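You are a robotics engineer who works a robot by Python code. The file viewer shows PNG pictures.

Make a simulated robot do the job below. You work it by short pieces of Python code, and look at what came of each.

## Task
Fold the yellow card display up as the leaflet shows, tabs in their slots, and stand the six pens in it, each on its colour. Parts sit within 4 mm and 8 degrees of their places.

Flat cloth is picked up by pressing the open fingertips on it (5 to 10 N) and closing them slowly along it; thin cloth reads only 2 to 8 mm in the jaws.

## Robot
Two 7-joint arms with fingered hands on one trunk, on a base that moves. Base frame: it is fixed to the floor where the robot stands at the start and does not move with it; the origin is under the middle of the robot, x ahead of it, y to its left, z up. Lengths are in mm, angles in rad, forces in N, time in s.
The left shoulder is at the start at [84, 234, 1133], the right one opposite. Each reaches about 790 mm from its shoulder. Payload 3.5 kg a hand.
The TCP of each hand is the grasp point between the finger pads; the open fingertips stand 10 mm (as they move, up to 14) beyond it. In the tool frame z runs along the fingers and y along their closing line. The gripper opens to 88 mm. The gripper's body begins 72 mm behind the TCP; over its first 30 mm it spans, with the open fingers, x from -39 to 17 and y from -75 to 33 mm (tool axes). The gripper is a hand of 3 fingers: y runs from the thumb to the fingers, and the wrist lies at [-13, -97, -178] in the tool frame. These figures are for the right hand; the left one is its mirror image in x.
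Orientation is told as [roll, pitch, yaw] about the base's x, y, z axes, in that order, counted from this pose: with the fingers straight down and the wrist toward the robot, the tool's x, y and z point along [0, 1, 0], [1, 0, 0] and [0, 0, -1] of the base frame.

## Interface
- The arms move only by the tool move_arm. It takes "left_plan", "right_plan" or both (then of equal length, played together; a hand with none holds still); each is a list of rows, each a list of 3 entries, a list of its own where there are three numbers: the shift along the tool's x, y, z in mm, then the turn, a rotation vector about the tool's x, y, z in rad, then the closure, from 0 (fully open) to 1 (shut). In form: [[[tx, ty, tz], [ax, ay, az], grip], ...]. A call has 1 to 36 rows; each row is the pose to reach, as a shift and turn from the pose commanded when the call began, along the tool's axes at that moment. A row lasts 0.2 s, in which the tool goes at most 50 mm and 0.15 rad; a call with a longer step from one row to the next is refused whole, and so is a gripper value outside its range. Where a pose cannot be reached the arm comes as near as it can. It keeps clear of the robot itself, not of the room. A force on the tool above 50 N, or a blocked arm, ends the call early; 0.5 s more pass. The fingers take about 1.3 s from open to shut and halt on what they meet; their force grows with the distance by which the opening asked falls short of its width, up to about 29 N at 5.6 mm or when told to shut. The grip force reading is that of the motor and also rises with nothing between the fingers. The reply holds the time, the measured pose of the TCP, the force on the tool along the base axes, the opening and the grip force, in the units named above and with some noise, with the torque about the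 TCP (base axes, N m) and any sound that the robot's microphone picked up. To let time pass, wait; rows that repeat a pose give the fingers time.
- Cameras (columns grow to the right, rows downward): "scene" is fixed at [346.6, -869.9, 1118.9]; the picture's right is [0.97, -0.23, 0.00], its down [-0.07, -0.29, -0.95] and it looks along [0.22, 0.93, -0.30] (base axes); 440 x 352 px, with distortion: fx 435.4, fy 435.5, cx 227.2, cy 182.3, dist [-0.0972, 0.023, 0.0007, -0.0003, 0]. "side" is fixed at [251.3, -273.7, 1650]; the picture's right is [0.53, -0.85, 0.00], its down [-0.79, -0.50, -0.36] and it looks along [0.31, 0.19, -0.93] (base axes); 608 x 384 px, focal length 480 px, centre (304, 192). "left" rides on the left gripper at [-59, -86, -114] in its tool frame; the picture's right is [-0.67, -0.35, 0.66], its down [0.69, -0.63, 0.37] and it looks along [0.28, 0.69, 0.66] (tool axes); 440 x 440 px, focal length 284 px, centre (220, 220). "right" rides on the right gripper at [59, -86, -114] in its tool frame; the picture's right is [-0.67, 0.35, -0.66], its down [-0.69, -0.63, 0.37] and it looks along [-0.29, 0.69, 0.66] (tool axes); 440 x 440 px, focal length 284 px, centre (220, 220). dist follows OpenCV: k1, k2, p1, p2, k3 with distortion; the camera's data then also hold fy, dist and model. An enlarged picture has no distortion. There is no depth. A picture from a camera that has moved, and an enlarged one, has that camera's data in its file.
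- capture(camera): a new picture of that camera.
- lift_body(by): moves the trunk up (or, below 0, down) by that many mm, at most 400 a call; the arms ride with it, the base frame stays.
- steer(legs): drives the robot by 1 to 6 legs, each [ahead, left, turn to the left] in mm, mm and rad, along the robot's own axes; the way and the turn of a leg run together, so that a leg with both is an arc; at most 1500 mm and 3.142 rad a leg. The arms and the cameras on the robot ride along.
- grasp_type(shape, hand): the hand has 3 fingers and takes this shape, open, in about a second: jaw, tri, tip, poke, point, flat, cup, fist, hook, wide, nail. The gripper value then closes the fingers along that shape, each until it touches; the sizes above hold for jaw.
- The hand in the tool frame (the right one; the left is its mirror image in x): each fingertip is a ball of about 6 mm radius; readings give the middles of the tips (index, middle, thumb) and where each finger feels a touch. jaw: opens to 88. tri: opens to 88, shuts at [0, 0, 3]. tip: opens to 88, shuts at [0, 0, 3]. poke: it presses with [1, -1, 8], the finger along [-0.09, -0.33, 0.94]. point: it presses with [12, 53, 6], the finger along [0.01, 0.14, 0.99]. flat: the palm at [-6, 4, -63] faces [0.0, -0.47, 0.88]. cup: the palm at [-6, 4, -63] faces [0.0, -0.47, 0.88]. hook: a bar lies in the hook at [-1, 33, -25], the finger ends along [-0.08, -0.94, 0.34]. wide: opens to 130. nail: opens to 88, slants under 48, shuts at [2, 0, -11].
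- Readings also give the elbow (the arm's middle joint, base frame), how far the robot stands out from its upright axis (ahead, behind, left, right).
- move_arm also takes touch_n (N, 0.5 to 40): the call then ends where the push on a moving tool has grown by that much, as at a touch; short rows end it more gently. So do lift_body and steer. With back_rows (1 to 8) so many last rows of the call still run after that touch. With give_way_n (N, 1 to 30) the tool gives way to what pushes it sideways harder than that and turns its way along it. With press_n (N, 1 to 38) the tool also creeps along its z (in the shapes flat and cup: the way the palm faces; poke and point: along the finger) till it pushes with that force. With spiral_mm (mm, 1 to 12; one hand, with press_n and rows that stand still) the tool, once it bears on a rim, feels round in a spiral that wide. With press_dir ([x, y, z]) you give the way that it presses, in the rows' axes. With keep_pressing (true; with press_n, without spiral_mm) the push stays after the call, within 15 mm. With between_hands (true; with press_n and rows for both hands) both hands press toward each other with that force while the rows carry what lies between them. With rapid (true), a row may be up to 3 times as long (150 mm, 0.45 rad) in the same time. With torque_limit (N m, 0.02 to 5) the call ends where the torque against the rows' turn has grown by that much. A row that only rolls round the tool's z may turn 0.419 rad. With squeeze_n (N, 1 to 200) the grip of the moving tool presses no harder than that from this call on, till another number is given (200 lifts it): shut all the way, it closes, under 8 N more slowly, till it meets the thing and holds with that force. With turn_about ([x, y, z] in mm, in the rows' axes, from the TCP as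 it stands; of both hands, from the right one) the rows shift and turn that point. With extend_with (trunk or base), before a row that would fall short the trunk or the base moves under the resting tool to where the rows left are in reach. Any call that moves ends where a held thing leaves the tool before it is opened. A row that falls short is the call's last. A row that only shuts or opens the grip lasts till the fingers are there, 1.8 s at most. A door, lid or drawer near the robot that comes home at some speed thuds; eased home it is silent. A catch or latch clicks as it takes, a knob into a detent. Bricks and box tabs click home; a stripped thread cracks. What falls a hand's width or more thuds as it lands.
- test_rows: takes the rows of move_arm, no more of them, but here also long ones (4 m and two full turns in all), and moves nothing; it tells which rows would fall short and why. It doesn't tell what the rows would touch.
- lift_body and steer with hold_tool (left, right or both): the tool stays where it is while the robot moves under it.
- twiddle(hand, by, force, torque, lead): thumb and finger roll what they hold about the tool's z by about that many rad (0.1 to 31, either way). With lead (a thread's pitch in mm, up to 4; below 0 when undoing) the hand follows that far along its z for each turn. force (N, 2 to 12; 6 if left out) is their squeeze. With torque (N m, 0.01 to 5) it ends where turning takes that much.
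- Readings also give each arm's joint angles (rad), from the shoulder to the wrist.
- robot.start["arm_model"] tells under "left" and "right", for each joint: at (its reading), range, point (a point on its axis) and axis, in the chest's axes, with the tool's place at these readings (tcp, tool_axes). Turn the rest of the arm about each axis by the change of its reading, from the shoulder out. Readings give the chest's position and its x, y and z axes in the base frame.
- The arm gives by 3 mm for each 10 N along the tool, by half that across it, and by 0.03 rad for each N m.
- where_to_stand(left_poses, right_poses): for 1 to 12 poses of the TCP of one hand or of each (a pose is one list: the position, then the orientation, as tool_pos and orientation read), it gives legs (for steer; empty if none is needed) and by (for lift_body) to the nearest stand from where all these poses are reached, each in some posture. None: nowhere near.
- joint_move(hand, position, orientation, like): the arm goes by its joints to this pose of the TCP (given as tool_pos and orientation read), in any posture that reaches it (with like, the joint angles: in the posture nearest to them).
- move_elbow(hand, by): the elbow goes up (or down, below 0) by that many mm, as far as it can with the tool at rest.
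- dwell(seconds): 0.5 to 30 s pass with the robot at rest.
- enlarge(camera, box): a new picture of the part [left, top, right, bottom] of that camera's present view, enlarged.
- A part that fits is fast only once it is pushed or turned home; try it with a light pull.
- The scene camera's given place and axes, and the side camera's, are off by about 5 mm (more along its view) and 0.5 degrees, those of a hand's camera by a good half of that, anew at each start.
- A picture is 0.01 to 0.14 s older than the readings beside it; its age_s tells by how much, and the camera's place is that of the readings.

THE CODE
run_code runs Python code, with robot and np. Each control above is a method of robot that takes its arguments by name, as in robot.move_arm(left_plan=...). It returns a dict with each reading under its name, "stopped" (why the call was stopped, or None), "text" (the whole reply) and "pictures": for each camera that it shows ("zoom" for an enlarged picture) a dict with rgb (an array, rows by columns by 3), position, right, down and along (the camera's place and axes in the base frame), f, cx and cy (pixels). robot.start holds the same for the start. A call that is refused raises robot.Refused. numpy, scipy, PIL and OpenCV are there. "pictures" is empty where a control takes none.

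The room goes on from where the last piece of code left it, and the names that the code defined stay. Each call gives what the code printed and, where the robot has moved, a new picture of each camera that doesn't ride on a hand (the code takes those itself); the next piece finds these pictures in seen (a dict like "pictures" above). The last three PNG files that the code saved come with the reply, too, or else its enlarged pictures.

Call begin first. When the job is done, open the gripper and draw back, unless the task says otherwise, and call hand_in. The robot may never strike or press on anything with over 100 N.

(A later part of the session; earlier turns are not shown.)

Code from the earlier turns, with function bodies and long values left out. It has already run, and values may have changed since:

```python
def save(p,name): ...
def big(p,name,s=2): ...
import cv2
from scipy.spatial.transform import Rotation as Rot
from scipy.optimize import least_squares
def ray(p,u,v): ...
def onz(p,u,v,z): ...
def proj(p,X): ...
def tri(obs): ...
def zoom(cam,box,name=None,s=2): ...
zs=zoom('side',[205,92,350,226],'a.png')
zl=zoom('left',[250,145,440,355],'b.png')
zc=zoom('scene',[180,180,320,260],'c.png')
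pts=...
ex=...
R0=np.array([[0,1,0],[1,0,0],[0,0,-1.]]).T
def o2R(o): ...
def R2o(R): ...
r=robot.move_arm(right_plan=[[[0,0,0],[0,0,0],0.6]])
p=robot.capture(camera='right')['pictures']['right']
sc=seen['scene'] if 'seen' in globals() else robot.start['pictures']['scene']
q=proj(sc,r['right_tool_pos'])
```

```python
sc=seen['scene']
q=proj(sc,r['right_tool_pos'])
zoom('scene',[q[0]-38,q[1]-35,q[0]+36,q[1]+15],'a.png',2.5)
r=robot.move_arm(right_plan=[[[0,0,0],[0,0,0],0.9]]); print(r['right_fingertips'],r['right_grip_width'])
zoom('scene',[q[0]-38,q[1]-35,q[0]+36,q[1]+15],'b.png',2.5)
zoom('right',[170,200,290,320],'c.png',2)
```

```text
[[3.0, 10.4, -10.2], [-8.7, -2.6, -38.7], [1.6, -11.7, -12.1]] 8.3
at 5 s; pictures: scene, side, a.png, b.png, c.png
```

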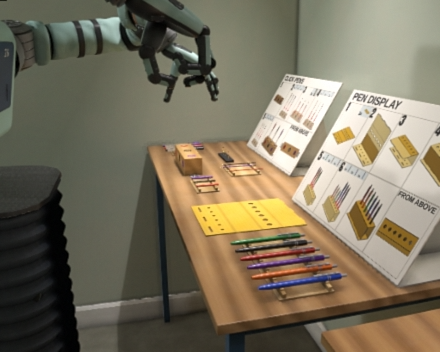

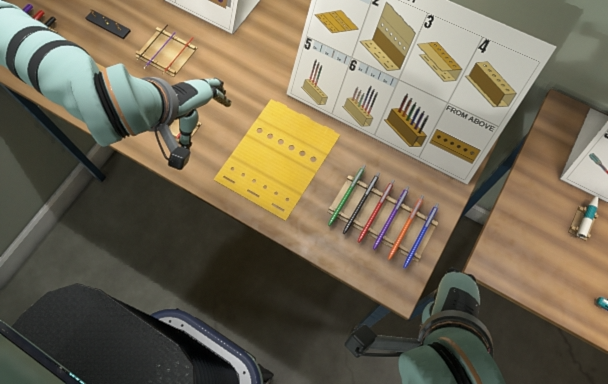

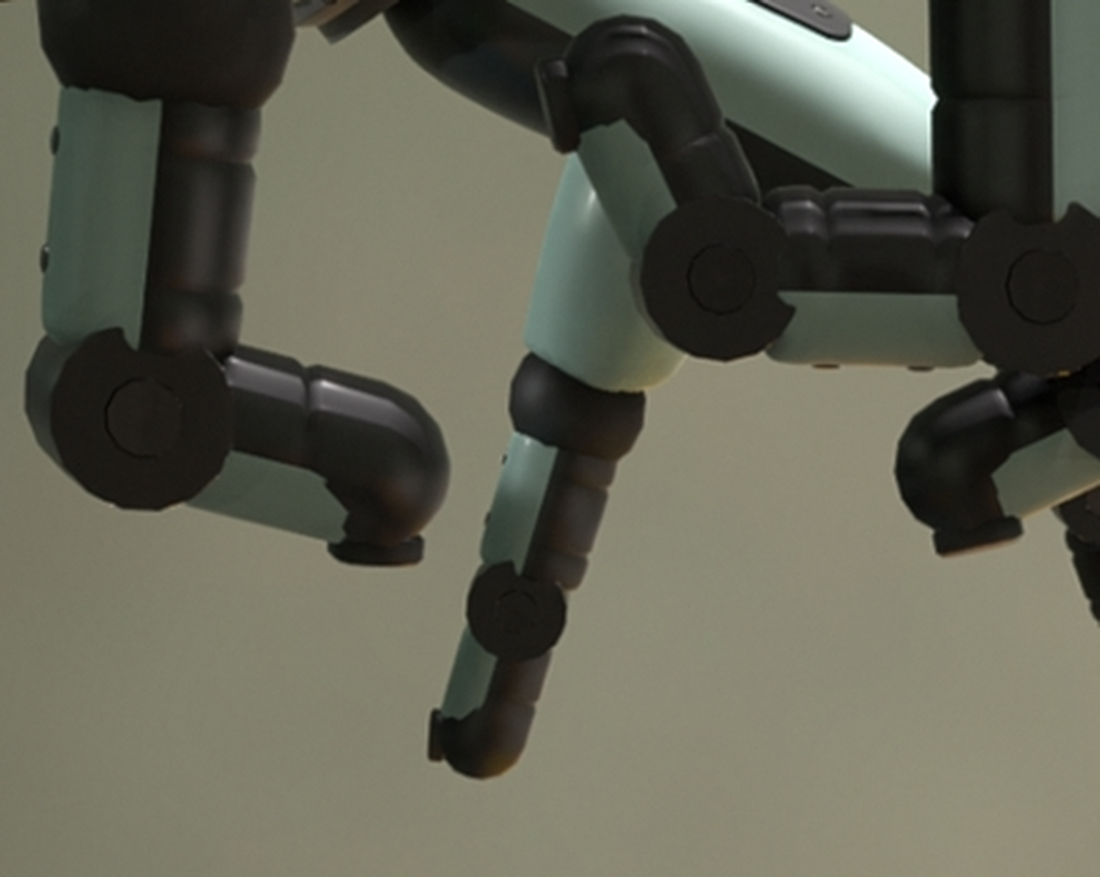

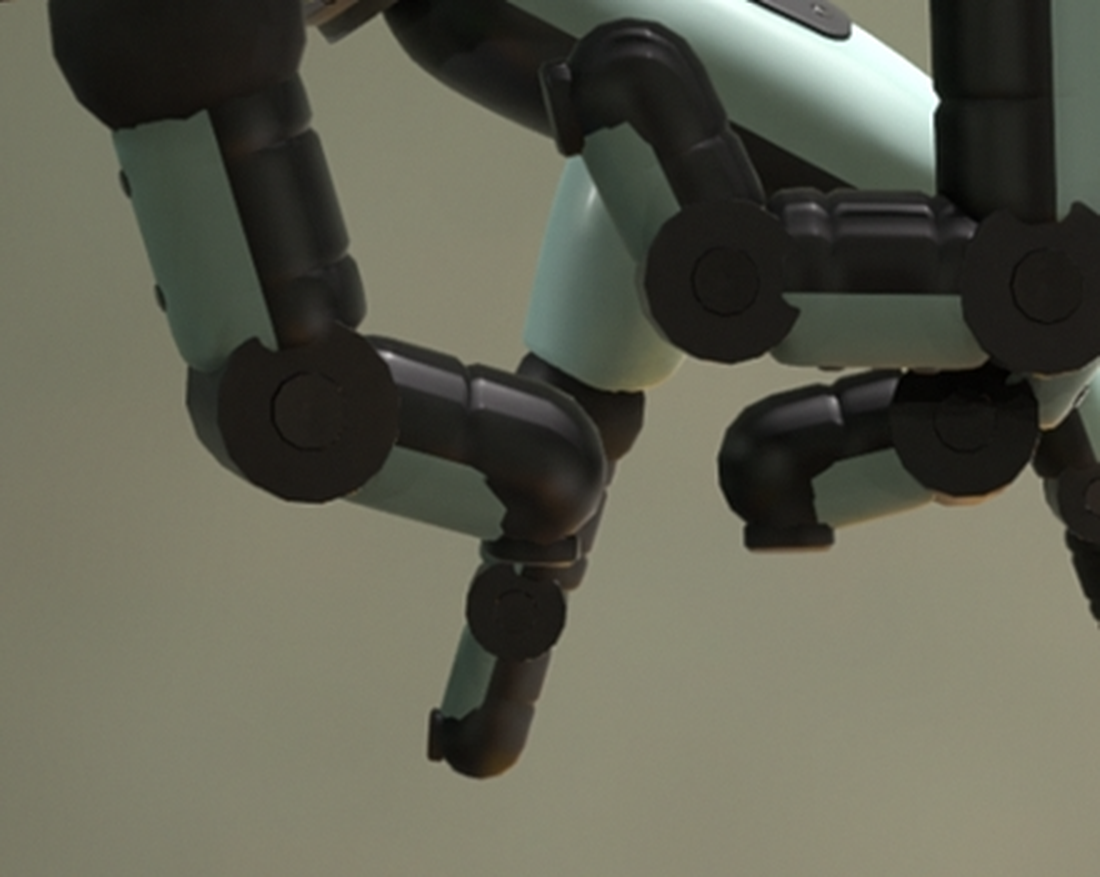

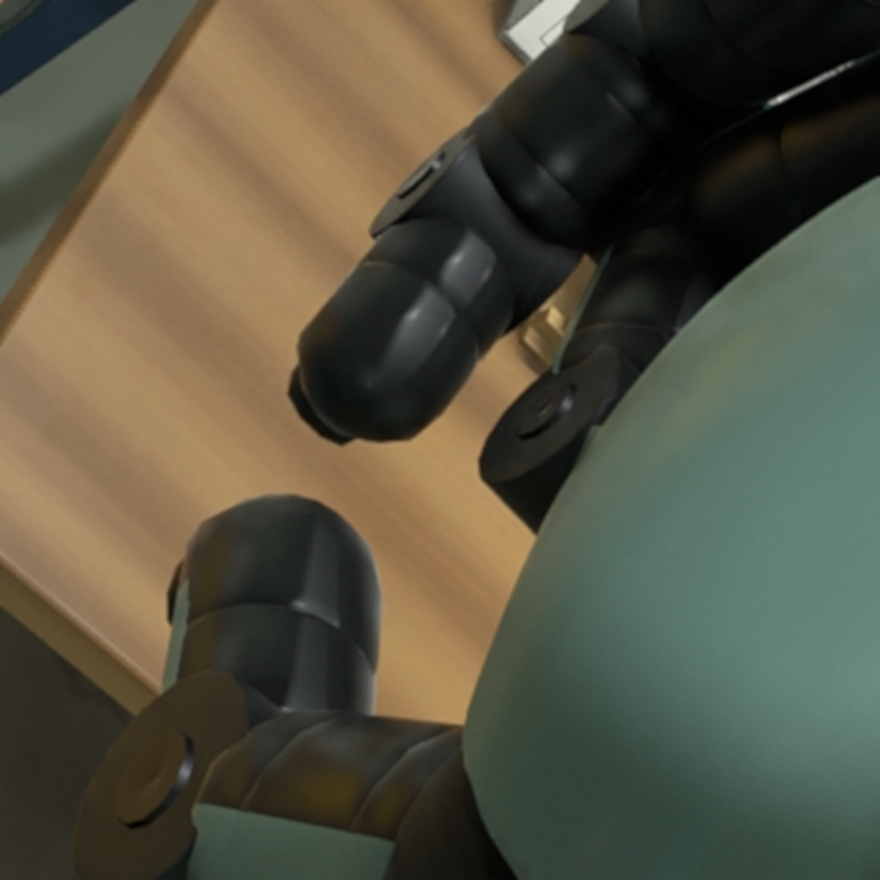

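```python
S=dict(r)
G={'left':0.0,'right':0.9}
def upd(r):
    global S
    for k in ('left_mean force','right_mean force'): S.pop(k,None)
    S.update({k:v for k,v in r.items() if k!='pictures'}); S['last']=r; return r
def P(h): return np.array(S[h+'_tool_pos'],float)
def RR(h): return o2R(S[h+'_orientation'])
def tips(h): return P(h)+np.array(S[h+'_fingertips'])@RR(h).T
def Rx(a): return Rot.from_euler('x',a,degrees=True).as_matrix()
def Ry(a): return Rot.from_euler('y',a,degrees=True).as_matrix()
def Rz(a): return Rot.from_euler('z',a,degrees=True).as_matrix()
def st(h=None):
    r=S['last']
    for hh in ([h] if h else ['left','right']):
        print(hh,P(hh),'rpy',np.degrees(S[hh+'_orientation']).round(1),'F',S.get(hh+'_mean force',S[hh+'_contact_force']),'w',S[hh+'_grip_width'],'gf',S[hh+'_grasp_force'])
    ex=[l for l in r['text'].split('\n') if not any(l.startswith(k) for k in ('time','trunk travel','robot x','stands out','chest ','left joints allow','right joints allow')) and not any(l.startswith(a+'_'+k) for a in ('left','right') for k in ('tool_pos','orientation','contact_force','mean force','wrist_torque','grip_width','grasp_force','shape','fingertips','joint angles','elbow'))]
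    if ex: print('   !',ex)
def mkrows(h,poses,grips=None):
    p0,Ra=P(h),RR(h); rows=[]
    for i,(p,R) in enumerate(poses):
        g=G[h] if grips is None else (grips[i] if hasattr(grips,'__len__') else grips)
        rows.append([[float(x) for x in Ra.T@(np.array(p)-p0)],[float(x) for x in Rot.from_matrix(Ra.T@R).as_rotvec()],float(g)])
    return rows
def interp(p0,Ra,p1,Rb,step=25,astep=0.1,n=None):
    rv=Rot.from_matrix(Rb@Ra.T).as_rotvec()
    if n is None: n=max(1,int(np.ceil(max(np.linalg.norm(np.array(p1)-p0)/step,np.linalg.norm(rv)/astep))))
    return [(p0+(np.array(p1)-p0)*(i/n),Rot.from_rotvec(rv*i/n).as_matrix()@Ra) for i in range(1,n+1)]
def run(h,poses,grip=None,hold=0,**kw):
    if grip is not None: G[h]=grip
    poses=list(poses)+[poses[-1]]*hold
    while poses:
        ch,poses=poses[:36],poses[36:]
        r=upd(robot.move_arm(**{h+'_plan':mkrows(h,ch)},**kw))
        if r['stopped']: print('STOP',r['stopped']); break
    return r
def go(h,p=None,R=None,grip=None,step=25,astep=0.1,hold=0,quiet=False,**kw):
    p=P(h) if p is None else np.array(p,float); R=RR(h) if R is None else R
    r=run(h,interp(P(h),RR(h),p,R,step,astep),grip,hold,**kw)
    if not quiet: st(h)
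    return r
def rel(h,d,**kw): return go(h,P(h)+np.array(d,float),**kw)
def grip(h,g,**kw):
    G[h]=g; r=upd(robot.move_arm(**{h+'_plan':[[[0,0,0],[0,0,0],float(g)]]},**kw)); st(h); return r
def shape(h,s):
    G[h]=0.0; return upd(robot.grasp_type(shape=s,hand=h))
def test(h,way):
    poses=[];p0,Ra=P(h),RR(h)
    for p,R in way:
        poses+=interp(p0,Ra,p,R,400,0.9); p0,Ra=np.array(p,float),R
    r=robot.test_rows(**{h+'_plan':mkrows(h,poses)}); print(r['text']); return r
def cap(cam,name=None,s=2):
    p=robot.capture(camera=cam)['pictures'][cam]
    if name: big(p,name,s)
    return p
upd(r); st()
# arm model
AM=robot.start['arm_model']
def fk(h,q,allp=False):
    m=AM[h]; R=np.eye(3); t=np.zeros(3); ps=[]
    for i in range(7):
        a=np.array(m['axis'][i]); a=a/np.linalg.norm(a); c=np.array(m['point'][i]); ps.append(R@c+t)
        Ri=Rot.from_rotvec(a*(q[i]-m['at'][i])).as_matrix()
        t=R@(c-Ri@c)+t; R=R@Ri
    C=np.array(S['chest axes']).T; c0=np.array(S['chest position'])
    p=C@(R@np.array(m['tcp'])+t)+c0; Rt=C@R@np.array(m['tool_axes']).T
    if allp: return p,Rt,np.array(ps)@C.T+c0
    return p,Rt
for h in('left','right'):
    p,Rt,ps=fk(h,S[h+'_joint angles'],True); print(p,P(h),Rot.from_matrix(Rt@RR(h).T).as_rotvec()); print(ps); print((ps-p)@Rt)
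```

```text
left [ 474.8   38.9 1016.7] rpy [0.2 0.1 0. ] F [0.04, -0.04, 0.02] w 87.4 gf 0.0
right [ 404.6 -363.  1070.2] rpy [0.1 0.1 0. ] F [0.08, 0.02, 0.06] w 8.3 gf 0.0
[ 471.97   41.01 1020.73] [ 474.8   38.9 1016.7] [-0. -0.  0.]
[[  60.34  173.11 1116.76]
 [  83.39  233.98 1134.1 ]
 [ 164.59  273.05 1140.95]
 [ 366.01  338.37 1161.81]
 [ 388.3   246.17 1176.45]
 [ 374.95   53.52 1198.53]
 [ 408.06   53.53 1154.64]]
[[ 133.26 -411.17  -96.3 ]
 [ 194.06 -387.92 -113.68]
 [ 232.87 -306.6  -120.53]
 [ 297.57 -104.97 -141.35]
 [ 205.29  -82.97 -155.92]
 [  12.67  -96.9  -177.85]
 [  12.62  -63.81 -133.94]]
[ 400.54 -362.29 1073.96] [ 404.6 -363.  1070.2] [-0. -0. -0.]
[[  60.32 -172.99 1116.86]
 [  73.05 -239.07 1118.7 ]
 [  54.18 -301.31 1181.36]
 [  38.42 -450.99 1331.8 ]
 [ 132.62 -438.94 1318.4 ]
 [ 303.64 -374.91 1251.81]
 [ 336.75 -374.99 1207.92]]
[[ 189.13 -340.31  -42.79]
 [ 123.06 -327.55  -44.65]
 [  60.82 -346.4  -107.32]
 [ -88.83 -362.11 -257.78]
 [ -76.73 -267.91 -244.4 ]
 [ -12.63  -96.92 -177.83]
 [ -12.7   -63.8  -133.94]]
at 5 s; pictures: none, as the robot has not moved
```

```python
pl=cap('left'); pr=cap('right'); sd=seen['side']; sc=seen['scene']
print('leaf TL',tri([(pl,232/2,174/2),(sc,353,91)]))
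print('leaf TR',tri([(pr,579/2,141/2),(sd,557,45)]))
print('leaf BL',tri([(pl,523/2,422/2),(sd,287,95)]))
print('leaf BR',tri([(pr,347/2,366/2),(sd,465,184)]))
for q in [(201.5,124),(174,76),(197,48),(165,80)]: print(onz(sd,*q,757))
print('rack3',[onz(zc,u/2,v/2,757) for u,v in [(106,177),(247,166),(64,102)]])
print('table corner',onz(sd,410,318,755))
a=pl['position'];print(RR('left').T@(a-P('left')), RR('right').T@(pr['position']-P('right')))
```

```text
leaf TL (array([ 880.04,   72.49, 1019.74]), [1.3, 1.3])
leaf TR (array([ 879.87, -349.08, 1027.55]), [0.9, 0.9])
leaf BL (array([711.64,  59.94, 767.54]), [1.2, 1.2])
leaf BR (array([ 718.82, -350.75,  781.87]), [0.1, 0.1])
[560.33 176.72 757.  ]
[624.69 299.82 757.  ]
[711.86 301.99 757.  ]
[605.91 310.13 757.  ]
rack3 [array([517.24, 179.46, 757.  ]), array([576.79, 179.82, 757.  ]), array([516.41, 286.68, 757.  ])]
table corner [ 440.85 -381.67  755.  ]
[ -59.25  -85.53 -115.21] [  59.51  -86.53 -114.07]
at 5 s; pictures: none, as the robot has not moved
```

```python
CAL={'left':[],'right':[]}
def calshot(h):
    robot.dwell(seconds=0.5)
    r=upd(robot.capture(camera=h)); p=dict(r['pictures'][h]); p['P']=P(h); p['R']=RR(h); CAL[h].append(p); return p
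def sheet(ps,name,cols=2,s=1):
    ims=[np.asarray(p['rgb']).astype(np.uint8) for p in ps]
    H=max(i.shape[0] for i in ims);W=max(i.shape[1] for i in ims);rows=(len(ims)+cols-1)//cols
    o=np.zeros((H*rows,W*cols,3),np.uint8)
    for k,i in enumerate(ims): o[k//cols*H:k//cols*H+i.shape[0],k%cols*W:k%cols*W+i.shape[1]]=i
    big({'rgb':o},name,s)
print(robot.capture(camera='left').keys())
go('left',[520,110,930],R0); calshot('left')
go('left',[560,130,900],Rz(-35)@R0); calshot('left')
go('left',[570,130,920],Rz(-70)@R0); calshot('left')
go('left',[540,90,900],Rz(-10)@Ry(20)@R0); calshot('left')
sheet(CAL['left'],'a.png')
```

```text
dict_keys(['stopped', 'text', 'taken', 'pictures'])
left [520.  110.5 933.2] rpy [-0.1 -0.4  0. ] F [0.0, 0.3, 0.1] w 87.4 gf 0.2
left [558.9 130.8 898.8] rpy [ -0.5   0.1 -34.8] F [1.1, -0.6, -0.4] w 87.4 gf 0.0
left [570.7 128.6 920.5] rpy [  0.2   0.1 -70. ] F [0.2, -0.4, -0.1] w 87.4 gf 0.0
left [537.9  89.5 898.4] rpy [ -0.2  20.3 -10.2] F [-1.2, 1.0, -0.2] w 87.4 gf 0.1
at 15 s; pictures: scene, side, a.png
```

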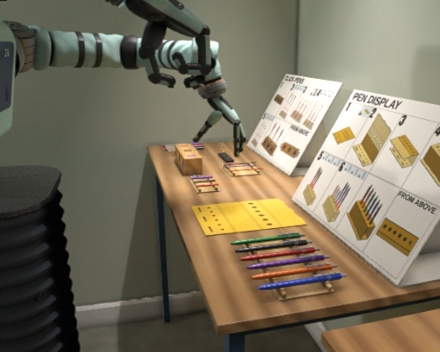

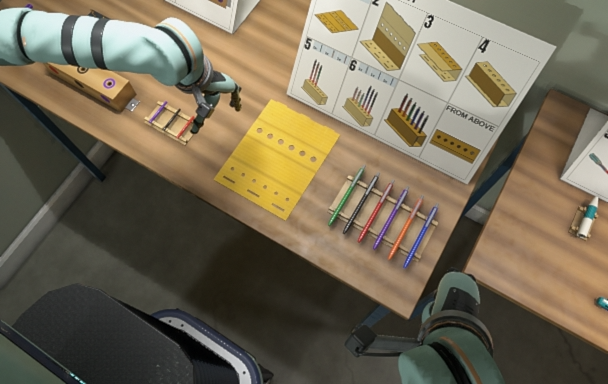

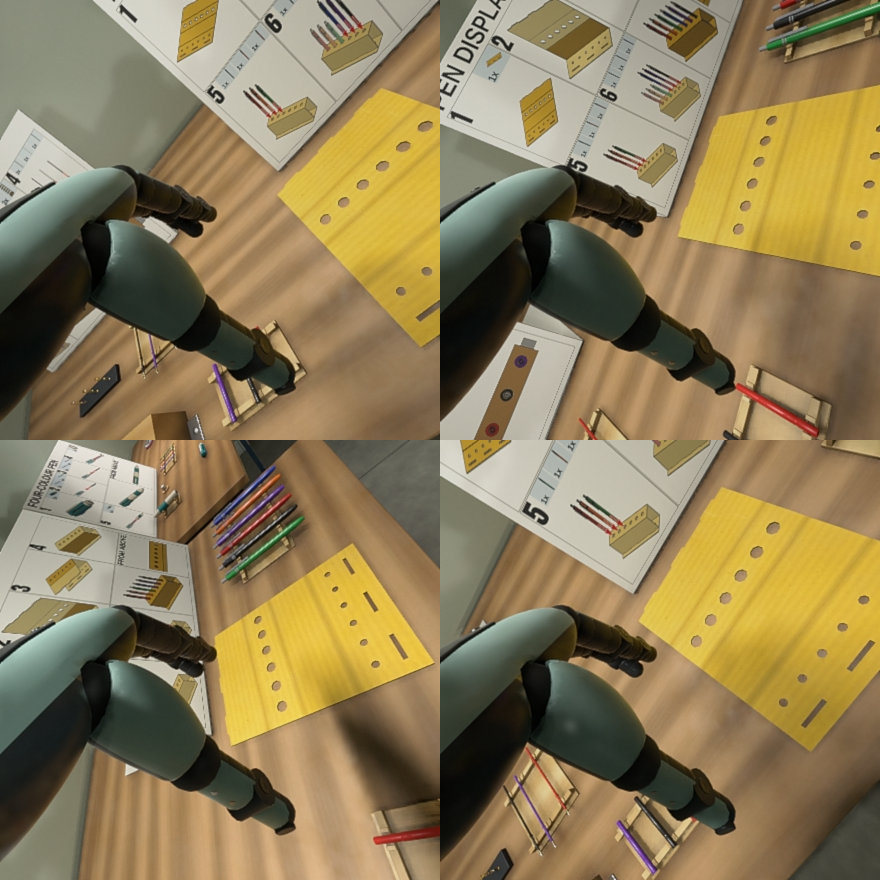

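```python
go('left',[500,20,880],Rz(-20)@Ry(10)@R0,hold=1); calshot('left')
go('left',[560,30,870],Rz(-60)@Rx(10)@R0,hold=1); calshot('left')
go('left',[470,270,980],Rz(-20)@R0,hold=1)
shape('right','jaw')
go('right',[480,-200,1000],R0)
go('right',[500,-50,920],Rz(15)@Ry(10)@R0,hold=1); calshot('right')
go('right',[560,-100,900],Rz(60)@R0,hold=1); calshot('right')
go('right',[560,-30,870],Rz(55)@Rx(-10)@R0,hold=1); calshot('right')
go('right',[540,-90,900],Rz(10)@Ry(20)@R0,hold=1); calshot('right')
go('right',[560,-130,920],Rz(75)@R0,hold=1); calshot('right')
sheet(CAL['left'][4:]+CAL['right'],'a.png',3)
```

```text
left [502.2  21.6 880.8] rpy [  0.1   9.9 -20.1] F [0.0, -0.4, -0.2] w 87.4 gf 0.0
left [560.6  32.4 870.7] rpy [ 10.1  -0.2 -60. ] F [0.2, 0.8, 0.3] w 87.4 gf 0.0
left [467.8 266.9 981.6] rpy [  0.3   0.2 -20.1] F [0.3, -0.6, 0.5] w 87.4 gf 0.0
right [ 479.8 -202.  1000.1] rpy [ 0.1 -0.1 -0.2] F [0.4, 0.6, -0.6] w 82.7 gf 0.1
right [ 485.9 -157.6  975.8] rpy [-0.6  3.   4.7] F [-0.2, -1.0, 0.3] w 82.7 gf 0.0
   ! ['right hand out of reach, approached as far as the arm can: row 3 (row 3: joint 1, 2 at its end (1 is at the shoulder); short by 23.0 mm and 0.035 rad)']
right [ 490.7 -156.5  971.4] rpy [0.1 2.9 7.2] F [0.5, 0.4, 0.8] w 82.7 gf 0.0
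   ! ['right hand out of reach, approached as far as the arm can: row 1 (row 1: joint 1, 2 at its end (1 is at the shoulder); short by 7.0 mm and 0.052 rad)']
right [ 490.9 -156.6  971.3] rpy [0.1 2.9 7.2] F [0.5, -0.1, -0.5] w 82.7 gf 0.1
   ! ['right hand out of reach, approached as far as the arm can: row 1 (row 1: joint 1, 2 at its end (1 is at the shoulder); short by 20.0 mm and 0.087 rad)']
right [ 490.9 -156.6  971.3] rpy [0.1 2.9 7.2] F [0.1, -0.4, -0.5] w 82.7 gf 0.1
   ! ['right hand out of reach, approached as far as the arm can: row 1 (row 1: joint 1, 2 at its end (1 is at the shoulder); short by 21.0 mm and 0.052 rad)']
right [ 503.8 -151.6  962.3] rpy [ 0.4  2.3 21.4] F [-0.3, -0.1, 0.5] w 82.7 gf 0.0
   ! ['right hand out of reach, approached as far as the arm can: row 3 (row 3: joint 1, 2 at its end (1 is at the shoulder); short by 5.0 mm and 0.052 rad)']
at 33 s; pictures: scene, side, a.png
```

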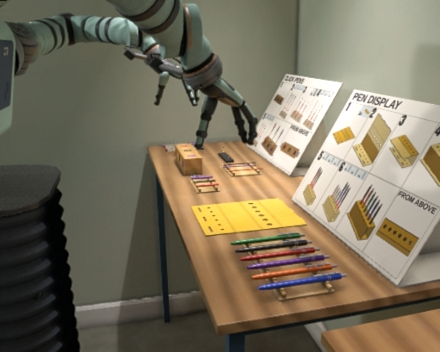

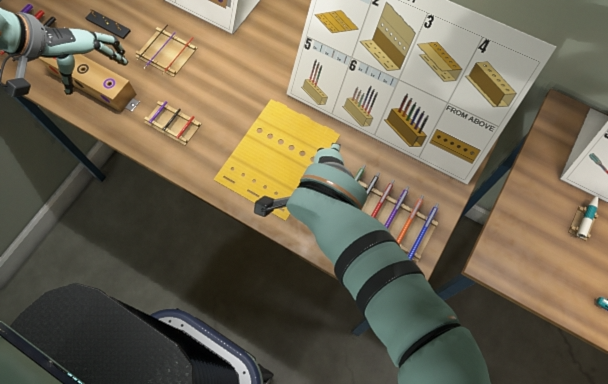

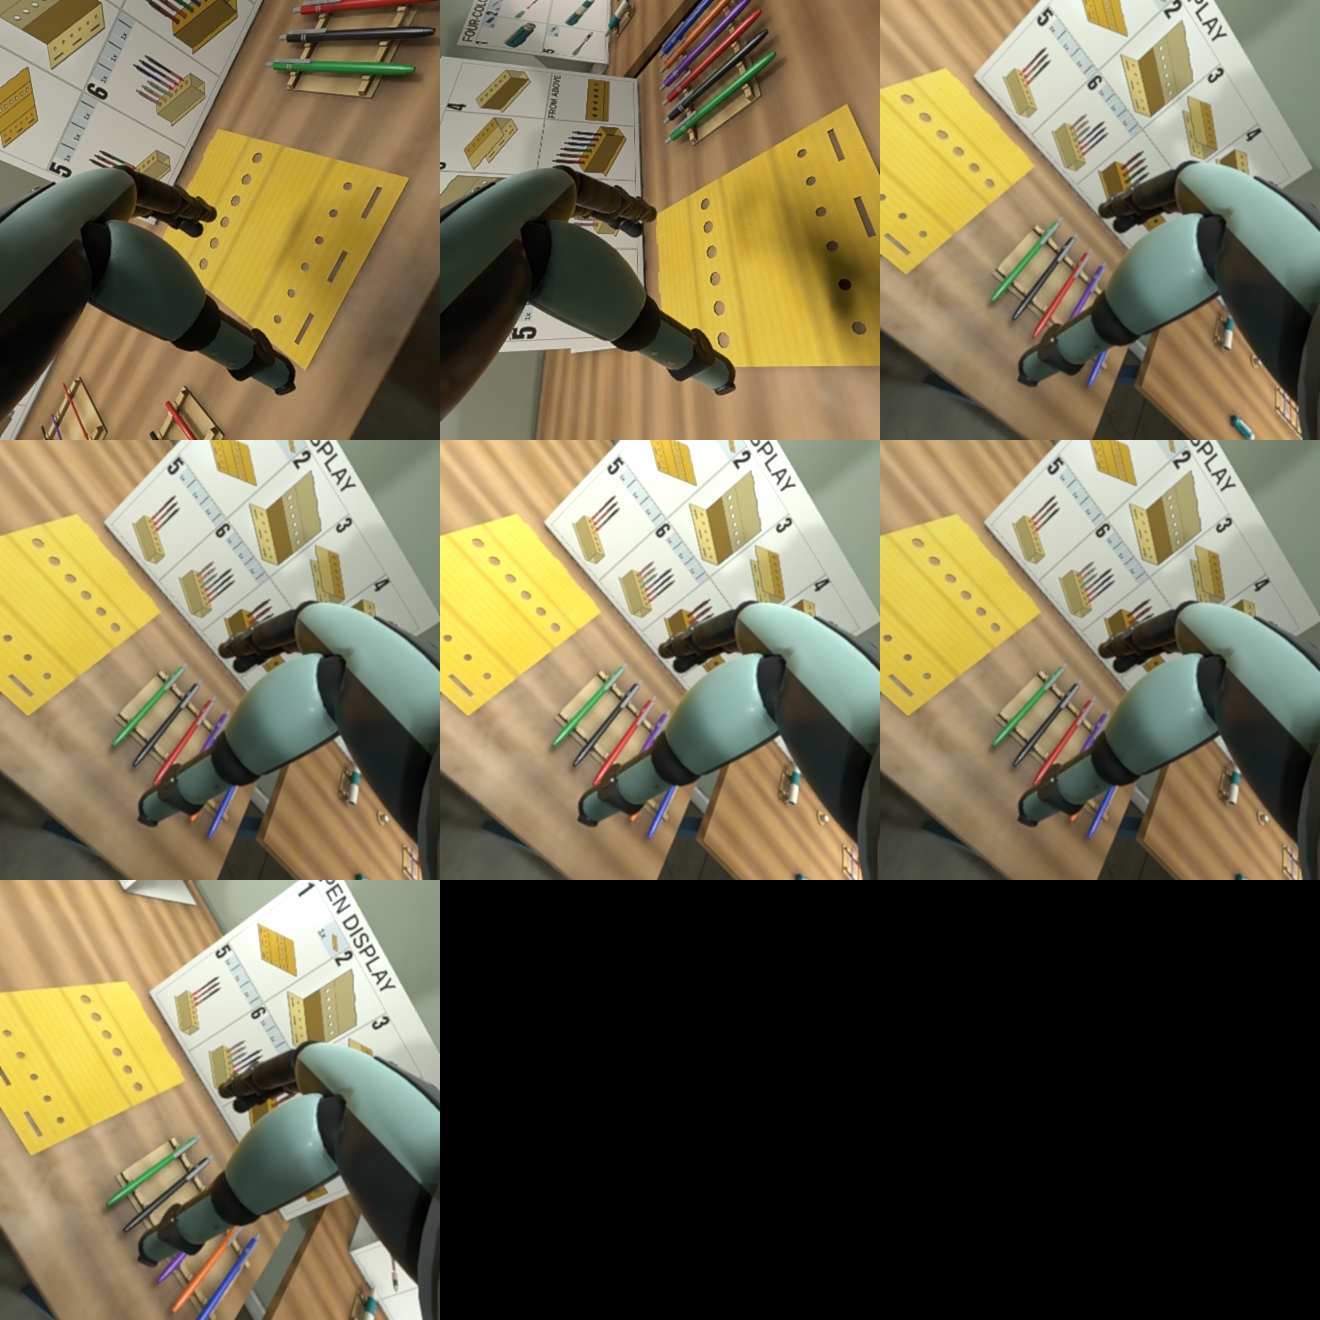

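```python
class Short(Exception): pass
def run(h,poses,grip=None,hold=0,ok=False,**kw):
    if grip is not None: G[h]=grip
    poses=list(poses)+[poses[-1]]*hold
    while poses:
        ch,poses=poses[:36],poses[36:]
        r=upd(robot.move_arm(**{h+'_plan':mkrows(h,ch)},**kw))
        if 'out of reach' in r['text']: st(h); raise Short('short')
        if r['stopped']:
            print('STOP',r['stopped'])
            if not(ok or 'touch_n' in kw): st(h); raise Short(r['stopped'])
            break
    return r
def fkJ(h,q):
    m=AM[h]; R=np.eye(3); t=np.zeros(3); ps=[];ax=[]
    for i in range(7):
        a=AX[h][i]; c=PT[h][i]; ps.append(R@c+t); ax.append(R@a)
        d=q[i]-m['at'][i]; K=KK[h][i]; Ri=np.eye(3)+np.sin(d)*K+(1-np.cos(d))*K@K
        t=R@(c-Ri@c)+t; R=R@Ri
    p=R@np.array(m['tcp'])+t; Rt=R@np.array(m['tool_axes']).T
    ps=np.array(ps);ax=np.array(ax)
    return p,Rt,np.vstack([np.cross(ax,p-ps).T,200*ax.T]),ps
AX={h:[np.array(a)/np.linalg.norm(a) for a in AM[h]['axis']] for h in AM}
PT={h:[np.array(a) for a in AM[h]['point']] for h in AM}
KK={h:[np.array([[0,-a[2],a[1]],[a[2],0,-a[0]],[-a[1],a[0],0]]) for a in AX[h]] for h in AM}
def ik(h,p,R,q0,dc=(0,0,0),it=60,center=0.1):
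    C=np.array(S['chest axes']).T; c0=np.array(S['chest position'])+dc
    pc=C.T@(np.array(p)-c0); Rc=C.T@R; lim=np.array(AM[h]['range']); q=np.array(q0,float); mid=lim.mean(1); hw=(lim[:,1]-lim[:,0])/2
    for k in range(it):
        pp,Rt,J,ps=fkJ(h,q); e=np.r_[pc-pp,200*cv2.Rodrigues(Rc@Rt.T)[0].ravel()]
        Ji=J.T@np.linalg.inv(J@J.T+25*np.eye(6)); dq=Ji@e
        if k<it-8: u=(q-mid)/hw; dq+=(np.eye(7)-Ji@J)@(-center*u**5/hw*3)
        n=np.abs(dq).max(); 
        if n>0.3: dq*=0.3/n
        q=np.clip(q+dq,lim[:,0]+.02,lim[:,1]-.02)
    return q,np.linalg.norm(e),np.min(np.minimum(q-lim[:,0],lim[:,1]-q)),ps@C.T+c0
def iks(h,p,R,n=20,dc=(0,0,0),show=True):
    lim=np.array(AM[h]['range']); out=[]; rng=np.random.default_rng(0)
    for i in range(n):
        q,e,m,ps=ik(h,p,R,lim[:,0]+rng.random(7)*(lim[:,1]-lim[:,0]),dc,it=90)
        if e<2 and not any(np.abs(q-o[0]).max()<0.5 for o in out): out.append((q,m,ps[3]))
    out.sort(key=lambda o:-o[1])
    if show:
        for o in out: print('  ',o[0],'margin %.2f'%o[1],'elbow',o[2].round())
    return out
print(S['right_joint angles'],S['right_elbow'],S['left_joint angles'],S['left_elbow'],S['chest position'])
print('down');iks('right',[600,-50,800],Rz(20)@R0)
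print('fwd');iks('right',[510,0,870],Ry(-90)@R0)
print('pick');iks('right',[610,-250,780],Rz(90)@R0)
print('pick2');iks('right',[610,-250,780],Rz(-90)@R0)
print('ins');iks('right',[510,0,870],Ry(-90)@Rz(90)@R0)
print('ins2');iks('right',[510,0,870],Ry(-90)@Rz(-90)@R0)
```

```text
[-1.176, 2.557, 1.358, 1.939, 1.573, -0.932, 1.211] [262.3, -418.4, 1235.5] [1.19, 1.648, -0.937, 2.238, 1.627, -1.127, 1.005] [181.3, 516.3, 1179.7] [24.0, 0.7, 1124.2]
down
   [ 1.19  0.6  -1.1   1.44  1.04 -1.21  1.15] margin 1.00 elbow [ 343. -325. 1007.]
   [ 0.88  0.27 -0.49  1.43  0.81 -1.52  0.81] margin 0.67 elbow [ 292. -267.  913.]
   [ 1.66  0.65 -1.83  1.45 -2.41  0.76 -2.06] margin 0.45 elbow [ 378. -300. 1127.]
fwd
   [ 0.75  0.28 -1.31  1.39  0.93  1.87 -1.78] margin 0.68 elbow [ 246. -267.  874.]
   [ 0.59  0.21 -1.09  1.38 -1.37 -1.6   2.46] margin 0.54 elbow [ 204. -258.  849.]
   [ 1.22  0.25 -1.93  1.39  0.24 -2.79 -2.96] margin 0.04 elbow [ 334. -228.  963.]
pick
   [ 1.4   0.73 -1.64  0.59 -0.95  1.41  0.98] margin 0.55 elbow [ 356. -344. 1065.]
   [1.39 0.16 1.61 0.59 1.81 2.09 0.34] margin 0.55 elbow [ 365. -238. 1025.]
   [ 1.42  0.16  1.71  0.59 -0.02 -2.06 -1.42] margin 0.55 elbow [ 368. -237. 1031.]
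   [ 1.23  0.69 -1.    0.58 -1.62  1.58  1.04] margin 0.55 elbow [ 345. -346. 1032.]
   [ 1.12  0.53 -0.27  0.57  1.89 -1.85 -1.04] margin 0.54 elbow [ 339. -324.  999.]
   [ 1.11  0.39  0.23  0.57  1.48 -2.04 -1.02] margin 0.54 elbow [ 341. -298.  988.]
   [ 1.56  0.66 -2.32  0.58 -2.62 -1.36 -1.58] margin 0.24 elbow [ 369. -321. 1090.]
pick2
   [ 1.64  0.53 -1.98  0.94 -2.15  1.69 -1.28] margin 0.58 elbow [ 382. -272. 1106.]
   [ 1.02  0.06  0.06  0.92  1.74  2.3  -2.35] margin 0.46 elbow [ 316. -208.  940.]
   [ 1.1  -0.16  0.58  0.93 -0.41 -2.01  2.13] margin 0.24 elbow [ 310. -152.  949.]
   [ 1.15 -0.23  0.79  0.93  1.28  1.89 -2.32] margin 0.17 elbow [ 311. -133.  960.]
   [ 1.65 -0.31  2.02  0.94  0.58  1.27 -1.99] margin 0.09 elbow [ 336.  -86. 1057.]
   [ 1.38 -0.34  1.38  0.94 -1.24 -1.57  1.86] margin 0.06 elbow [ 319.  -97. 1001.]
   [ 1.54  0.56 -1.75  0.94  1.88 -1.84  2.94] margin 0.06 elbow [ 377. -286. 1085.]
ins
   [ 0.92  0.69 -1.37  1.95 -0.61 -0.99  0.5 ] margin 0.56 elbow [ 285. -372.  951.]
   [ 0.22  0.14 -0.53  1.92  0.25 -0.37 -1.49] margin 0.54 elbow [ 105. -262.  820.]
   [ 0.43  0.41 -0.79  1.93  2.43  0.48  2.48] margin 0.43 elbow [ 168. -330.  849.]
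   [ 0.11 -0.11 -0.36  1.91 -2.62  0.51  0.71] margin 0.24 elbow [  69. -194.  820.]
   [ 1.47  0.63 -1.99  1.95  1.94  1.51 -2.9 ] margin 0.10 elbow [ 366. -315. 1067.]
ins2
   [ 0.66 -0.11 -0.96  1.33 -0.44 -2.26 -2.41] margin 0.29 elbow [ 208. -162.  861.]
   [ 0.62 -0.13 -0.92  1.32  1.06  2.19 -0.87] margin 0.27 elbow [ 198. -157.  857.]
   [ 1.97 -0.33 -2.48  1.31 -2.65  2.24  0.45] margin 0.07 elbow [ 305.  -27. 1115.]
at 33 s; pictures: none, as the robot has not moved
```

```python
go('right',[430,-280,1040],Rz(20)@R0)
q,e,m,ps=ik('right',[450,-200,1000],Rz(20)@R0,[1.19,0.6,-1.1,1.44,1.04,-1.21,1.15]); print(q,e,m,ps[3])
def jm(h,p,R,like=None):
    kw={} if like is None else {'like':[float(x) for x in like]}
    r=upd(robot.joint_move(hand=h,position=[float(x) for x in p],orientation=[float(x) for x in R2o(R)],**kw)); st(h); print(S[h+'_joint angles']); return r
jm('right',[450,-200,1000],Rz(20)@R0,q)
```

```text
right [ 427.8 -278.8 1039.4] rpy [-0.1 -0.1 20. ] F [0.3, 0.4, -0.3] w 82.7 gf 0.1
[ 1.2   1.43 -0.78  2.32  1.67 -1.47  1.32] 1.7876893743688704e-13 0.19174706195604463 [ 230.69 -497.91 1145.72]
right [ 449.4 -200.6  999.7] rpy [-0.1  0.3 20.1] F [1.0, 1.1, -0.4] w 82.7 gf 0.1
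[1.222, 1.44, -0.782, 2.332, 1.682, -1.484, 1.337]
at 38 s; pictures: scene, side
```

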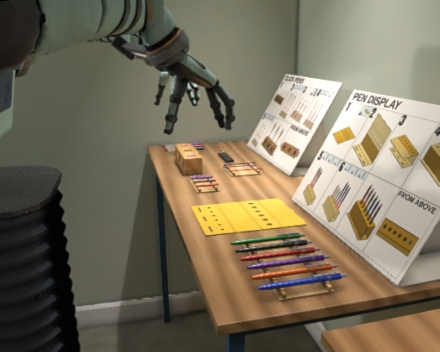

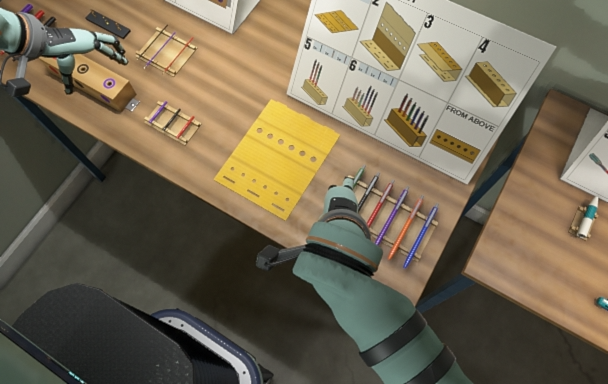

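```python
CAL['right']=[CAL['right'][0],CAL['right'][4]]
go('right',[500,-50,920],Rz(15)@Ry(10)@R0,hold=1); calshot('right')
go('right',[560,-100,900],Rz(60)@R0,hold=1); calshot('right')
go('right',[560,-30,870],Rz(55)@Rx(-10)@R0,hold=1); calshot('right')
go('right',[540,-90,900],Rz(10)@Ry(20)@R0,hold=1); calshot('right')
go('right',[560,-130,920],Rz(75)@R0,hold=1); calshot('right')
sheet(CAL['right'][1:],'a.png',3)
```

```text
right [500.4 -49.8 920.8] rpy [ 0.1  9.7 15. ] F [0.2, -0.5, 0.1] w 82.7 gf 0.1
right [560.5 -99.1 899.5] rpy [ 0.3 -0.2 59.8] F [0.3, -0.1, -0.2] w 82.7 gf 0.1
right [560.5 -30.7 871.1] rpy [-10.2   0.1  55.1] F [-0.2, 0.0, -0.7] w 82.7 gf 0.0
right [539.2 -90.4 900.5] rpy [-0.4 19.9 10. ] F [-0.1, -0.9, 0.6] w 82.7 gf 0.0
right [ 559.4 -129.3  919.3] rpy [ 0.5 -0.1 75. ] F [-0.5, 1.0, -0.3] w 82.7 gf 0.1
at 52 s; pictures: scene, side, a.png
```

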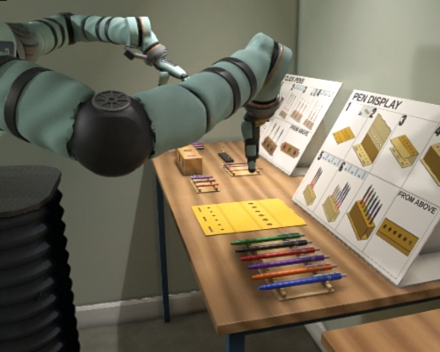

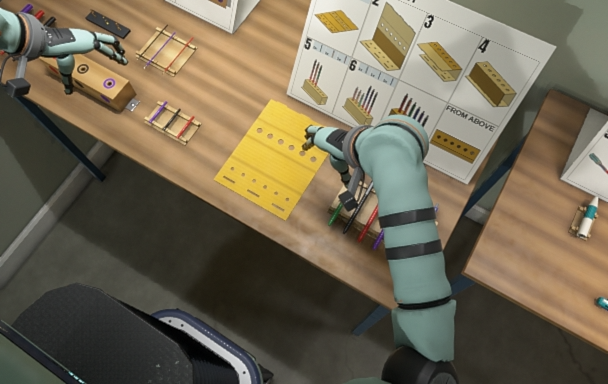

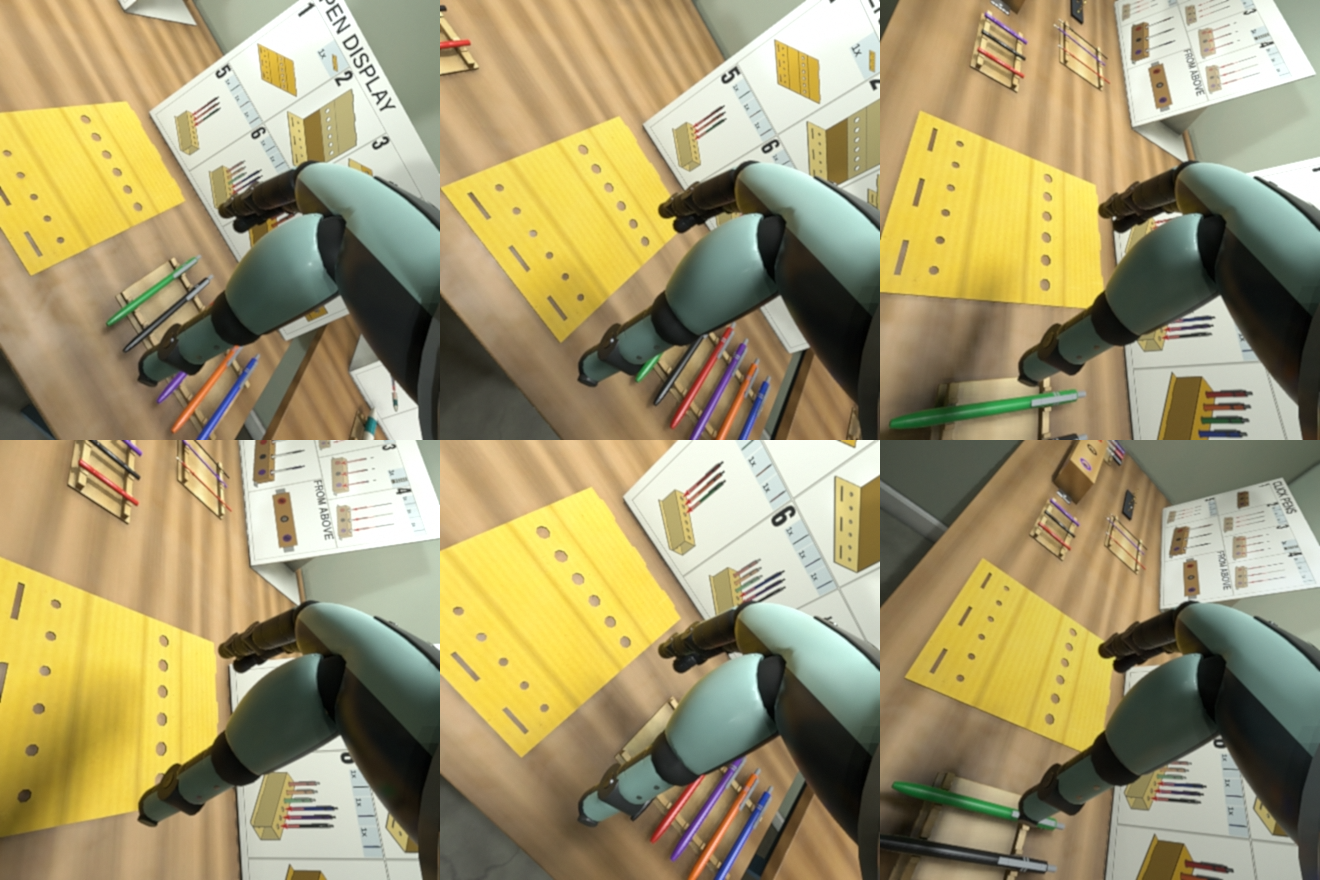

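```python
go('right',[530,-110,850],Rz(20)@R0)
shape('right','poke'); print(S['right_fingertips'])
def dw(t=0.5): return upd(robot.dwell(seconds=t))
for xy in ([530,-115],[560,-50],[660,-50],[660,-115]):
    go('right',xy+[790],Rz(20)@R0,quiet=True)
    go('right',xy+[750],step=2,touch_n=1.5,quiet=True); dw(); st('right'); print(tips('right')[0])
    rel('right',[0,0,25],quiet=True)
```

```text
right [ 531.9 -109.7  849.7] rpy [-0.2 -0.3 19.9] F [0.0, 0.3, 0.9] w 82.7 gf 0.0
[[0.8, 3.7, 4.5], [-7.6, -3.3, -34.4], [9.4, 1.6, -33.0]]
STOP stopped in row 13 (right hand): the force on the tool changed by as much as was asked; the commanded pose now lies on the row's line, as far along as the tool got
right [ 529.6 -115.1  769.8] rpy [-0.2 -0.3 19.9] F [0.14, -0.26, 0.59] w 0.0 gf 0.1
   ! ['right_touch: [[3.9, 2.7, 9.0], -, -]']
[ 527.98 -112.93  766.19]
STOP stopped in row 12 (right hand): the force on the tool changed by as much as was asked; the commanded pose now lies on the row's line, as far along as the tool got
right [559.1 -49.3 772.3] rpy [ 0.2  0.3 20. ] F [-0.12, 0.07, 0.01] w 0.0 gf 0.1
[557.43 -47.12 768.72]
STOP stopped in row 12 (right hand): the force on the tool changed by as much as was asked; the commanded pose now lies on the row's line, as far along as the tool got
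right [660.7 -50.9 771. ] rpy [-0.3 -0.1 20. ] F [-0.03, -0.25, 0.01] w 0.0 gf 0.0
[658.42 -49.29 769.09]
STOP stopped in row 12 (right hand): the force on the tool changed by as much as was asked; the commanded pose now lies on the row's line, as far along as the tool got
right [ 659.7 -115.6  768.8] rpy [ 0.3 -0.1 20.1] F [0.07, 0.05, 0.75] w 0.0 gf 0.0
   ! ['right_touch: [[4.2, 2.8, 9.9], -, -]']
[ 659.48 -113.54  766.41]
at 77 s; pictures: scene, side
```

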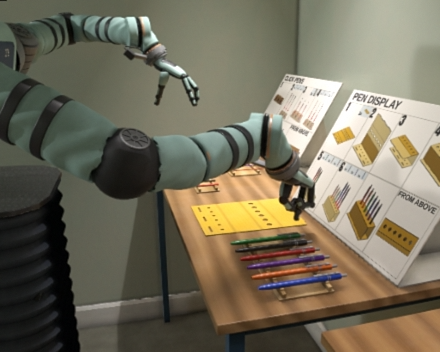

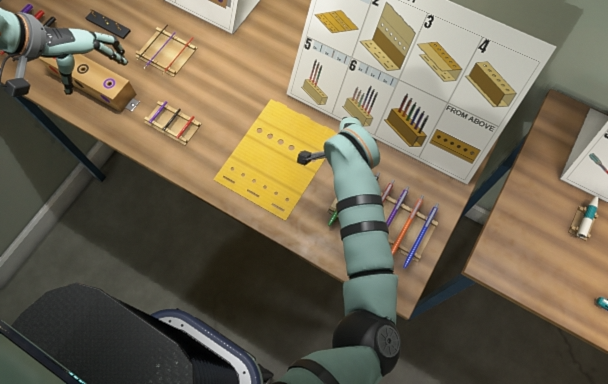

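```python
go('right',[520,-180,920],Rz(20)@R0)
from scipy import ndimage as ndi
def yellowness(rgb):
    a=np.asarray(rgb).astype(float); return (a[...,1]-a[...,2])/(a[...,0]+a[...,1]+20)*2
def holes(p,thr=None):
    y=yellowness(p['rgb']); y=cv2.resize(y.astype(np.float32),None,fx=4,fy=4,interpolation=cv2.INTER_CUBIC)
    m=y>0.5; lab,n=ndi.label(m); 
    k=np.argmax(np.bincount(lab.ravel())[1:])+1; c=lab==k
    ycard=np.median(y[c]); m=y>(ycard+0.25)/2; lab,n=ndi.label(m); k=np.argmax(np.bincount(lab.ravel())[1:])+1; c=lab==k
    hl=ndi.binary_fill_holes(c)&~c; lab,n=ndi.label(hl); out=[]
    for i in range(1,n+1):
        ys,xs=np.nonzero(lab==i)
        if len(xs)>100: out.append(((xs.mean()+.5)/4,(ys.mean()+.5)/4,len(xs)/16))
    return out
def cardpts(x0,y0,th,z,pitch=26.2,dH=104.0,dS=-24,ps=58.3):
    L=[(0,(2.5-i)*pitch) for i in range(6)]+[(dH,(2.5-i)*pitch) for i in range(6)]+[(dS,(1-i)*ps) for i in range(3)]
    c,s=np.cos(th),np.sin(th); return np.array([[x0+c*a-s*b,y0+s*a+c*b,z] for a,b in L])
X0=cardpts(512,-6,0.028,761.5)
OBS=[]
views=[('left',p) for p in CAL['left']]+[('right',p) for p in CAL['right']]+[('left',zl),('side',zs),('scene',zc)]
for vi,(h,p) in enumerate(views):
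    hs=holes(p); ds=[]
    for u,v,a in hs:
        X=onz(p,u,v,761.5)
        if h=='scene': X=X+[-10,0,0]
        d=np.linalg.norm(X0-X,axis=1); j=d.argmin()
        if d[j]<12: OBS.append((vi,j,u,v)); ds.append(X-X0[j])
    print(h,len(hs),len(ds),np.mean(ds,0) if ds else None,np.std(ds,0) if ds else None)
```

```text
right [ 518.4 -177.4  919. ] rpy [-0.2 -0.1 20. ] F [0.1, -0.5, -0.3] w 0.0 gf 0.1
left 8 8 [-1.87  0.69  0.  ] [0.52 0.29 0.  ]
left 9 9 [-0.54  1.21  0.  ] [0.76 0.34 0.  ]
left 13 13 [2.4  2.58 0.  ] [0.91 0.63 0.  ]
left 13 13 [0.4  0.92 0.  ] [0.8  0.37 0.  ]
left 18 15 [0.71 2.48 0.  ] [0.67 0.41 0.  ]
left 14 14 [2.09 1.47 0.  ] [0.86 0.44 0.  ]
right 9 9 [-1.22  2.34  0.  ] [1.11 0.5  0.  ]
right 12 12 [1.53 2.74 0.  ] [1.09 0.34 0.  ]
right 15 15 [0.41 1.72 0.  ] [1.13 0.47 0.  ]
right 15 15 [-0.85 -0.37  0.  ] [1.22 0.37 0.  ]
right 13 13 [-1.84  1.16  0.  ] [1.54 0.76 0.  ]
right 13 13 [-0.2   2.38  0.  ] [0.89 0.34 0.  ]
right 14 14 [-1.09  0.23  0.  ] [1.27 0.42 0.  ]
left 14 14 [-0.59 -0.14  0.  ] [0.99 0.47 0.  ]
side 15 15 [-2.22  0.15  0.  ] [1.32 0.46 0.  ]
scene 9 9 [ 1.05 -7.79  0.  ] [1.78 1.32 0.  ]
at 79 s; pictures: scene, side
```

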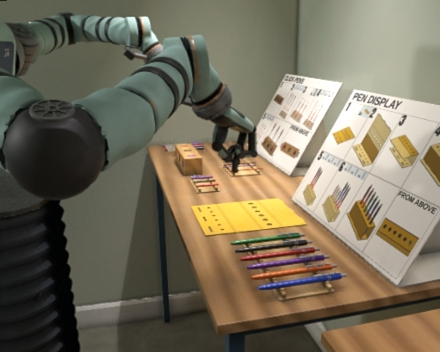

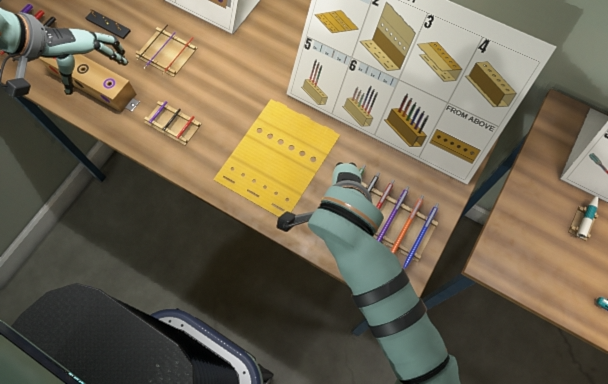

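```python
cams=['left','right','side','scene']
def corr(p,c):
    M=np.array([p['right'],p['down'],p['along']],float).T
    q=dict(p); q['position']=np.array(p['position'])+M@c[:3]; M=M@Rot.from_rotvec(c[3:]).as_matrix()
    q['right'],q['down'],q['along']=M.T; return q
def res(x):
    X=cardpts(*x[:7],x[7]); out=[]
    cs={c:x[8+6*i:14+6*i]*[1,1,1,.001,.001,.001] for i,c in enumerate(cams)}
    vv=x[32:].reshape(-1,3)
    pv=[corr(p,cs[h]) for h,p in views]
    for vi,j,u,v in OBS:
        p=pv[vi]; sc_=1.0 if vi<len(views)-3 else 0.6
        out+=list((proj(p,X[j]+vv[vi])-[u,v])/0.5*sc_)
    for i,c in enumerate(cams):
        s=(3,3,3,5,5,5) if i<2 else (5,5,8,9,9,9)
        out+=list(x[8+6*i:14+6*i]/s)
    out+=list(vv.ravel()/0.4); out.append((x[3]-761.2)/0.5)
    return np.array(out)
x0=np.r_[512,-5,0.028,761.5,26.2,104,-24,58.3,np.zeros(24),np.zeros(3*len(views))]
sol=least_squares(res,x0,loss='soft_l1'); x=sol.x
print(x[:8],x[2]); print(x[8:32].reshape(4,6)); print(x[32:].reshape(-1,3).std(0)); print(np.sqrt(np.mean(sol.fun[:2*len(OBS)]**2))*.5)
CC={c:x[8+6*i:14+6*i]*[1,1,1,.001,.001,.001] for i,c in enumerate(cams)}
def cap(cam,name=None,s=2):
    p=corr(robot.capture(camera=cam)['pictures'][cam],CC[cam])
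    if name: big(p,name,s)
    return p
def zoom(cam,box,name=None,s=2):
    p=corr(robot.enlarge(camera=cam,box=[int(round(b)) for b in box])['pictures']['zoom'],CC[cam])
    if name: big(p,name,s)
    return p
zs2,zl2,zc2=corr(zs,CC['side']),corr(zl,CC['left']),corr(zc,CC['scene'])
def loc(X):
    d=np.array(X[:2])-x[:2]; c,s=np.cos(x[2]),np.sin(x[2]); return np.array([c*d[0]+s*d[1],-s*d[0]+c*d[1]])
for k,v in pts.items(): print(k,[loc(onz(p,q[0]/2,q[1]/2,761.8)) for p,q in zip((zs2,zl2,zc2),v) if q])
for k,q in ex.items(): print(k,loc(onz(zs2,q[0]/2,q[1]/2,761.8)),onz(zs2,q[0]/2,q[1]/2,761.8))
```

```text
[514.22  -6.16   0.03 761.32  25.95 101.69 -23.27  57.73] 0.02844993051857408
[[ 0.92 -1.76  3.28  2.62  0.98  5.13]
 [ 2.05  0.6   1.81 -0.92 -1.5  -4.06]
 [ 0.76 -0.96  1.08  1.85  1.58 -1.79]
 [-3.16  0.41 -2.56  2.45 -8.88  1.36]]
[0.57 0.51 0.18]
0.21842891394023772
nearL [array([-38.3,  84.9]), array([-38.65,  83.33]), array([-38.83,  84.87])]
farL [array([179.07,  84.9 ]), array([179.73,  83.57]), array([179.4 ,  85.82])]
farR [array([179.36, -84.17]), array([178.71, -85.56]), array([178.8 , -84.23])]
nearR [array([-38.36, -84.78]), array([-38.33, -84.23])]
H1 [array([102.34,  65.66]), array([102.77,  64.29]), array([102.01,  66.72])]
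H6 [array([102.31, -64.31]), array([102.63, -66.23]), array([101.73, -64.25])]
h1 [array([ 0.42, 65.41]), array([ 0.93, 64.07]), array([ 0.05, 66.63])]
h6 [array([  0.66, -64.18]), array([  0.62, -66.12]), array([  0.11, -63.6 ])]
c1L [24.88 83.89] [536.7   78.41 761.8 ]
c1R [ 24.64 -84.36] [541.25 -89.78 761.8 ]
c2L [79.42 84.17] [591.21  80.24 761.8 ]
c2R [ 79.03 -84.39] [595.61 -88.27 761.8 ]
c3L [124.86  84.84] [636.61  82.2  761.8 ]
c3R [125.78 -84.53] [642.35 -87.08 761.8 ]
s1a [-25.24  71.83] [486.95  64.93 761.8 ]
s1b [-21.32  71.95] [490.86  65.16 761.8 ]
s1c [-20.73  44.17] [492.24  37.4  761.8 ]
s1d [-25.12  44.17] [487.85  37.28 761.8 ]
s3a [-25.38 -43.94] [490.1 -50.8 761.8]
s3b [-21.06 -44.07] [494.42 -50.81 761.8 ]
s3c [-20.76 -71.63] [495.51 -78.35 761.8 ]
s3d [-24.88 -71.76] [491.39 -78.59 761.8 ]
tab1a [179.09  72.13] [691.18  71.04 761.8 ]
tab1b [181.91  69.92] [694.07  68.91 761.8 ]
tab1c [182.06  47.68] [694.85  46.69 761.8 ]
tab1d [179.51  45.25] [692.37  44.18 761.8 ]
edgeA [-83.3  156.29] [426.5 147.7 761.8]
edgeB [-82.82 -30.62] [432.31 -39.12 761.8 ]
leafL [205.61  62.48] [717.96  62.15 761.8 ]
leafB [ 209.07 -170.05] [ 728.05 -170.19  761.8 ]
gtip [  -3.99 -162.15] [ 514.84 -168.35  761.8 ]
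gend [ 143.82 -161.03] [ 662.56 -163.03  761.8 ]
at 79 s; pictures: none, as the robot has not moved
```

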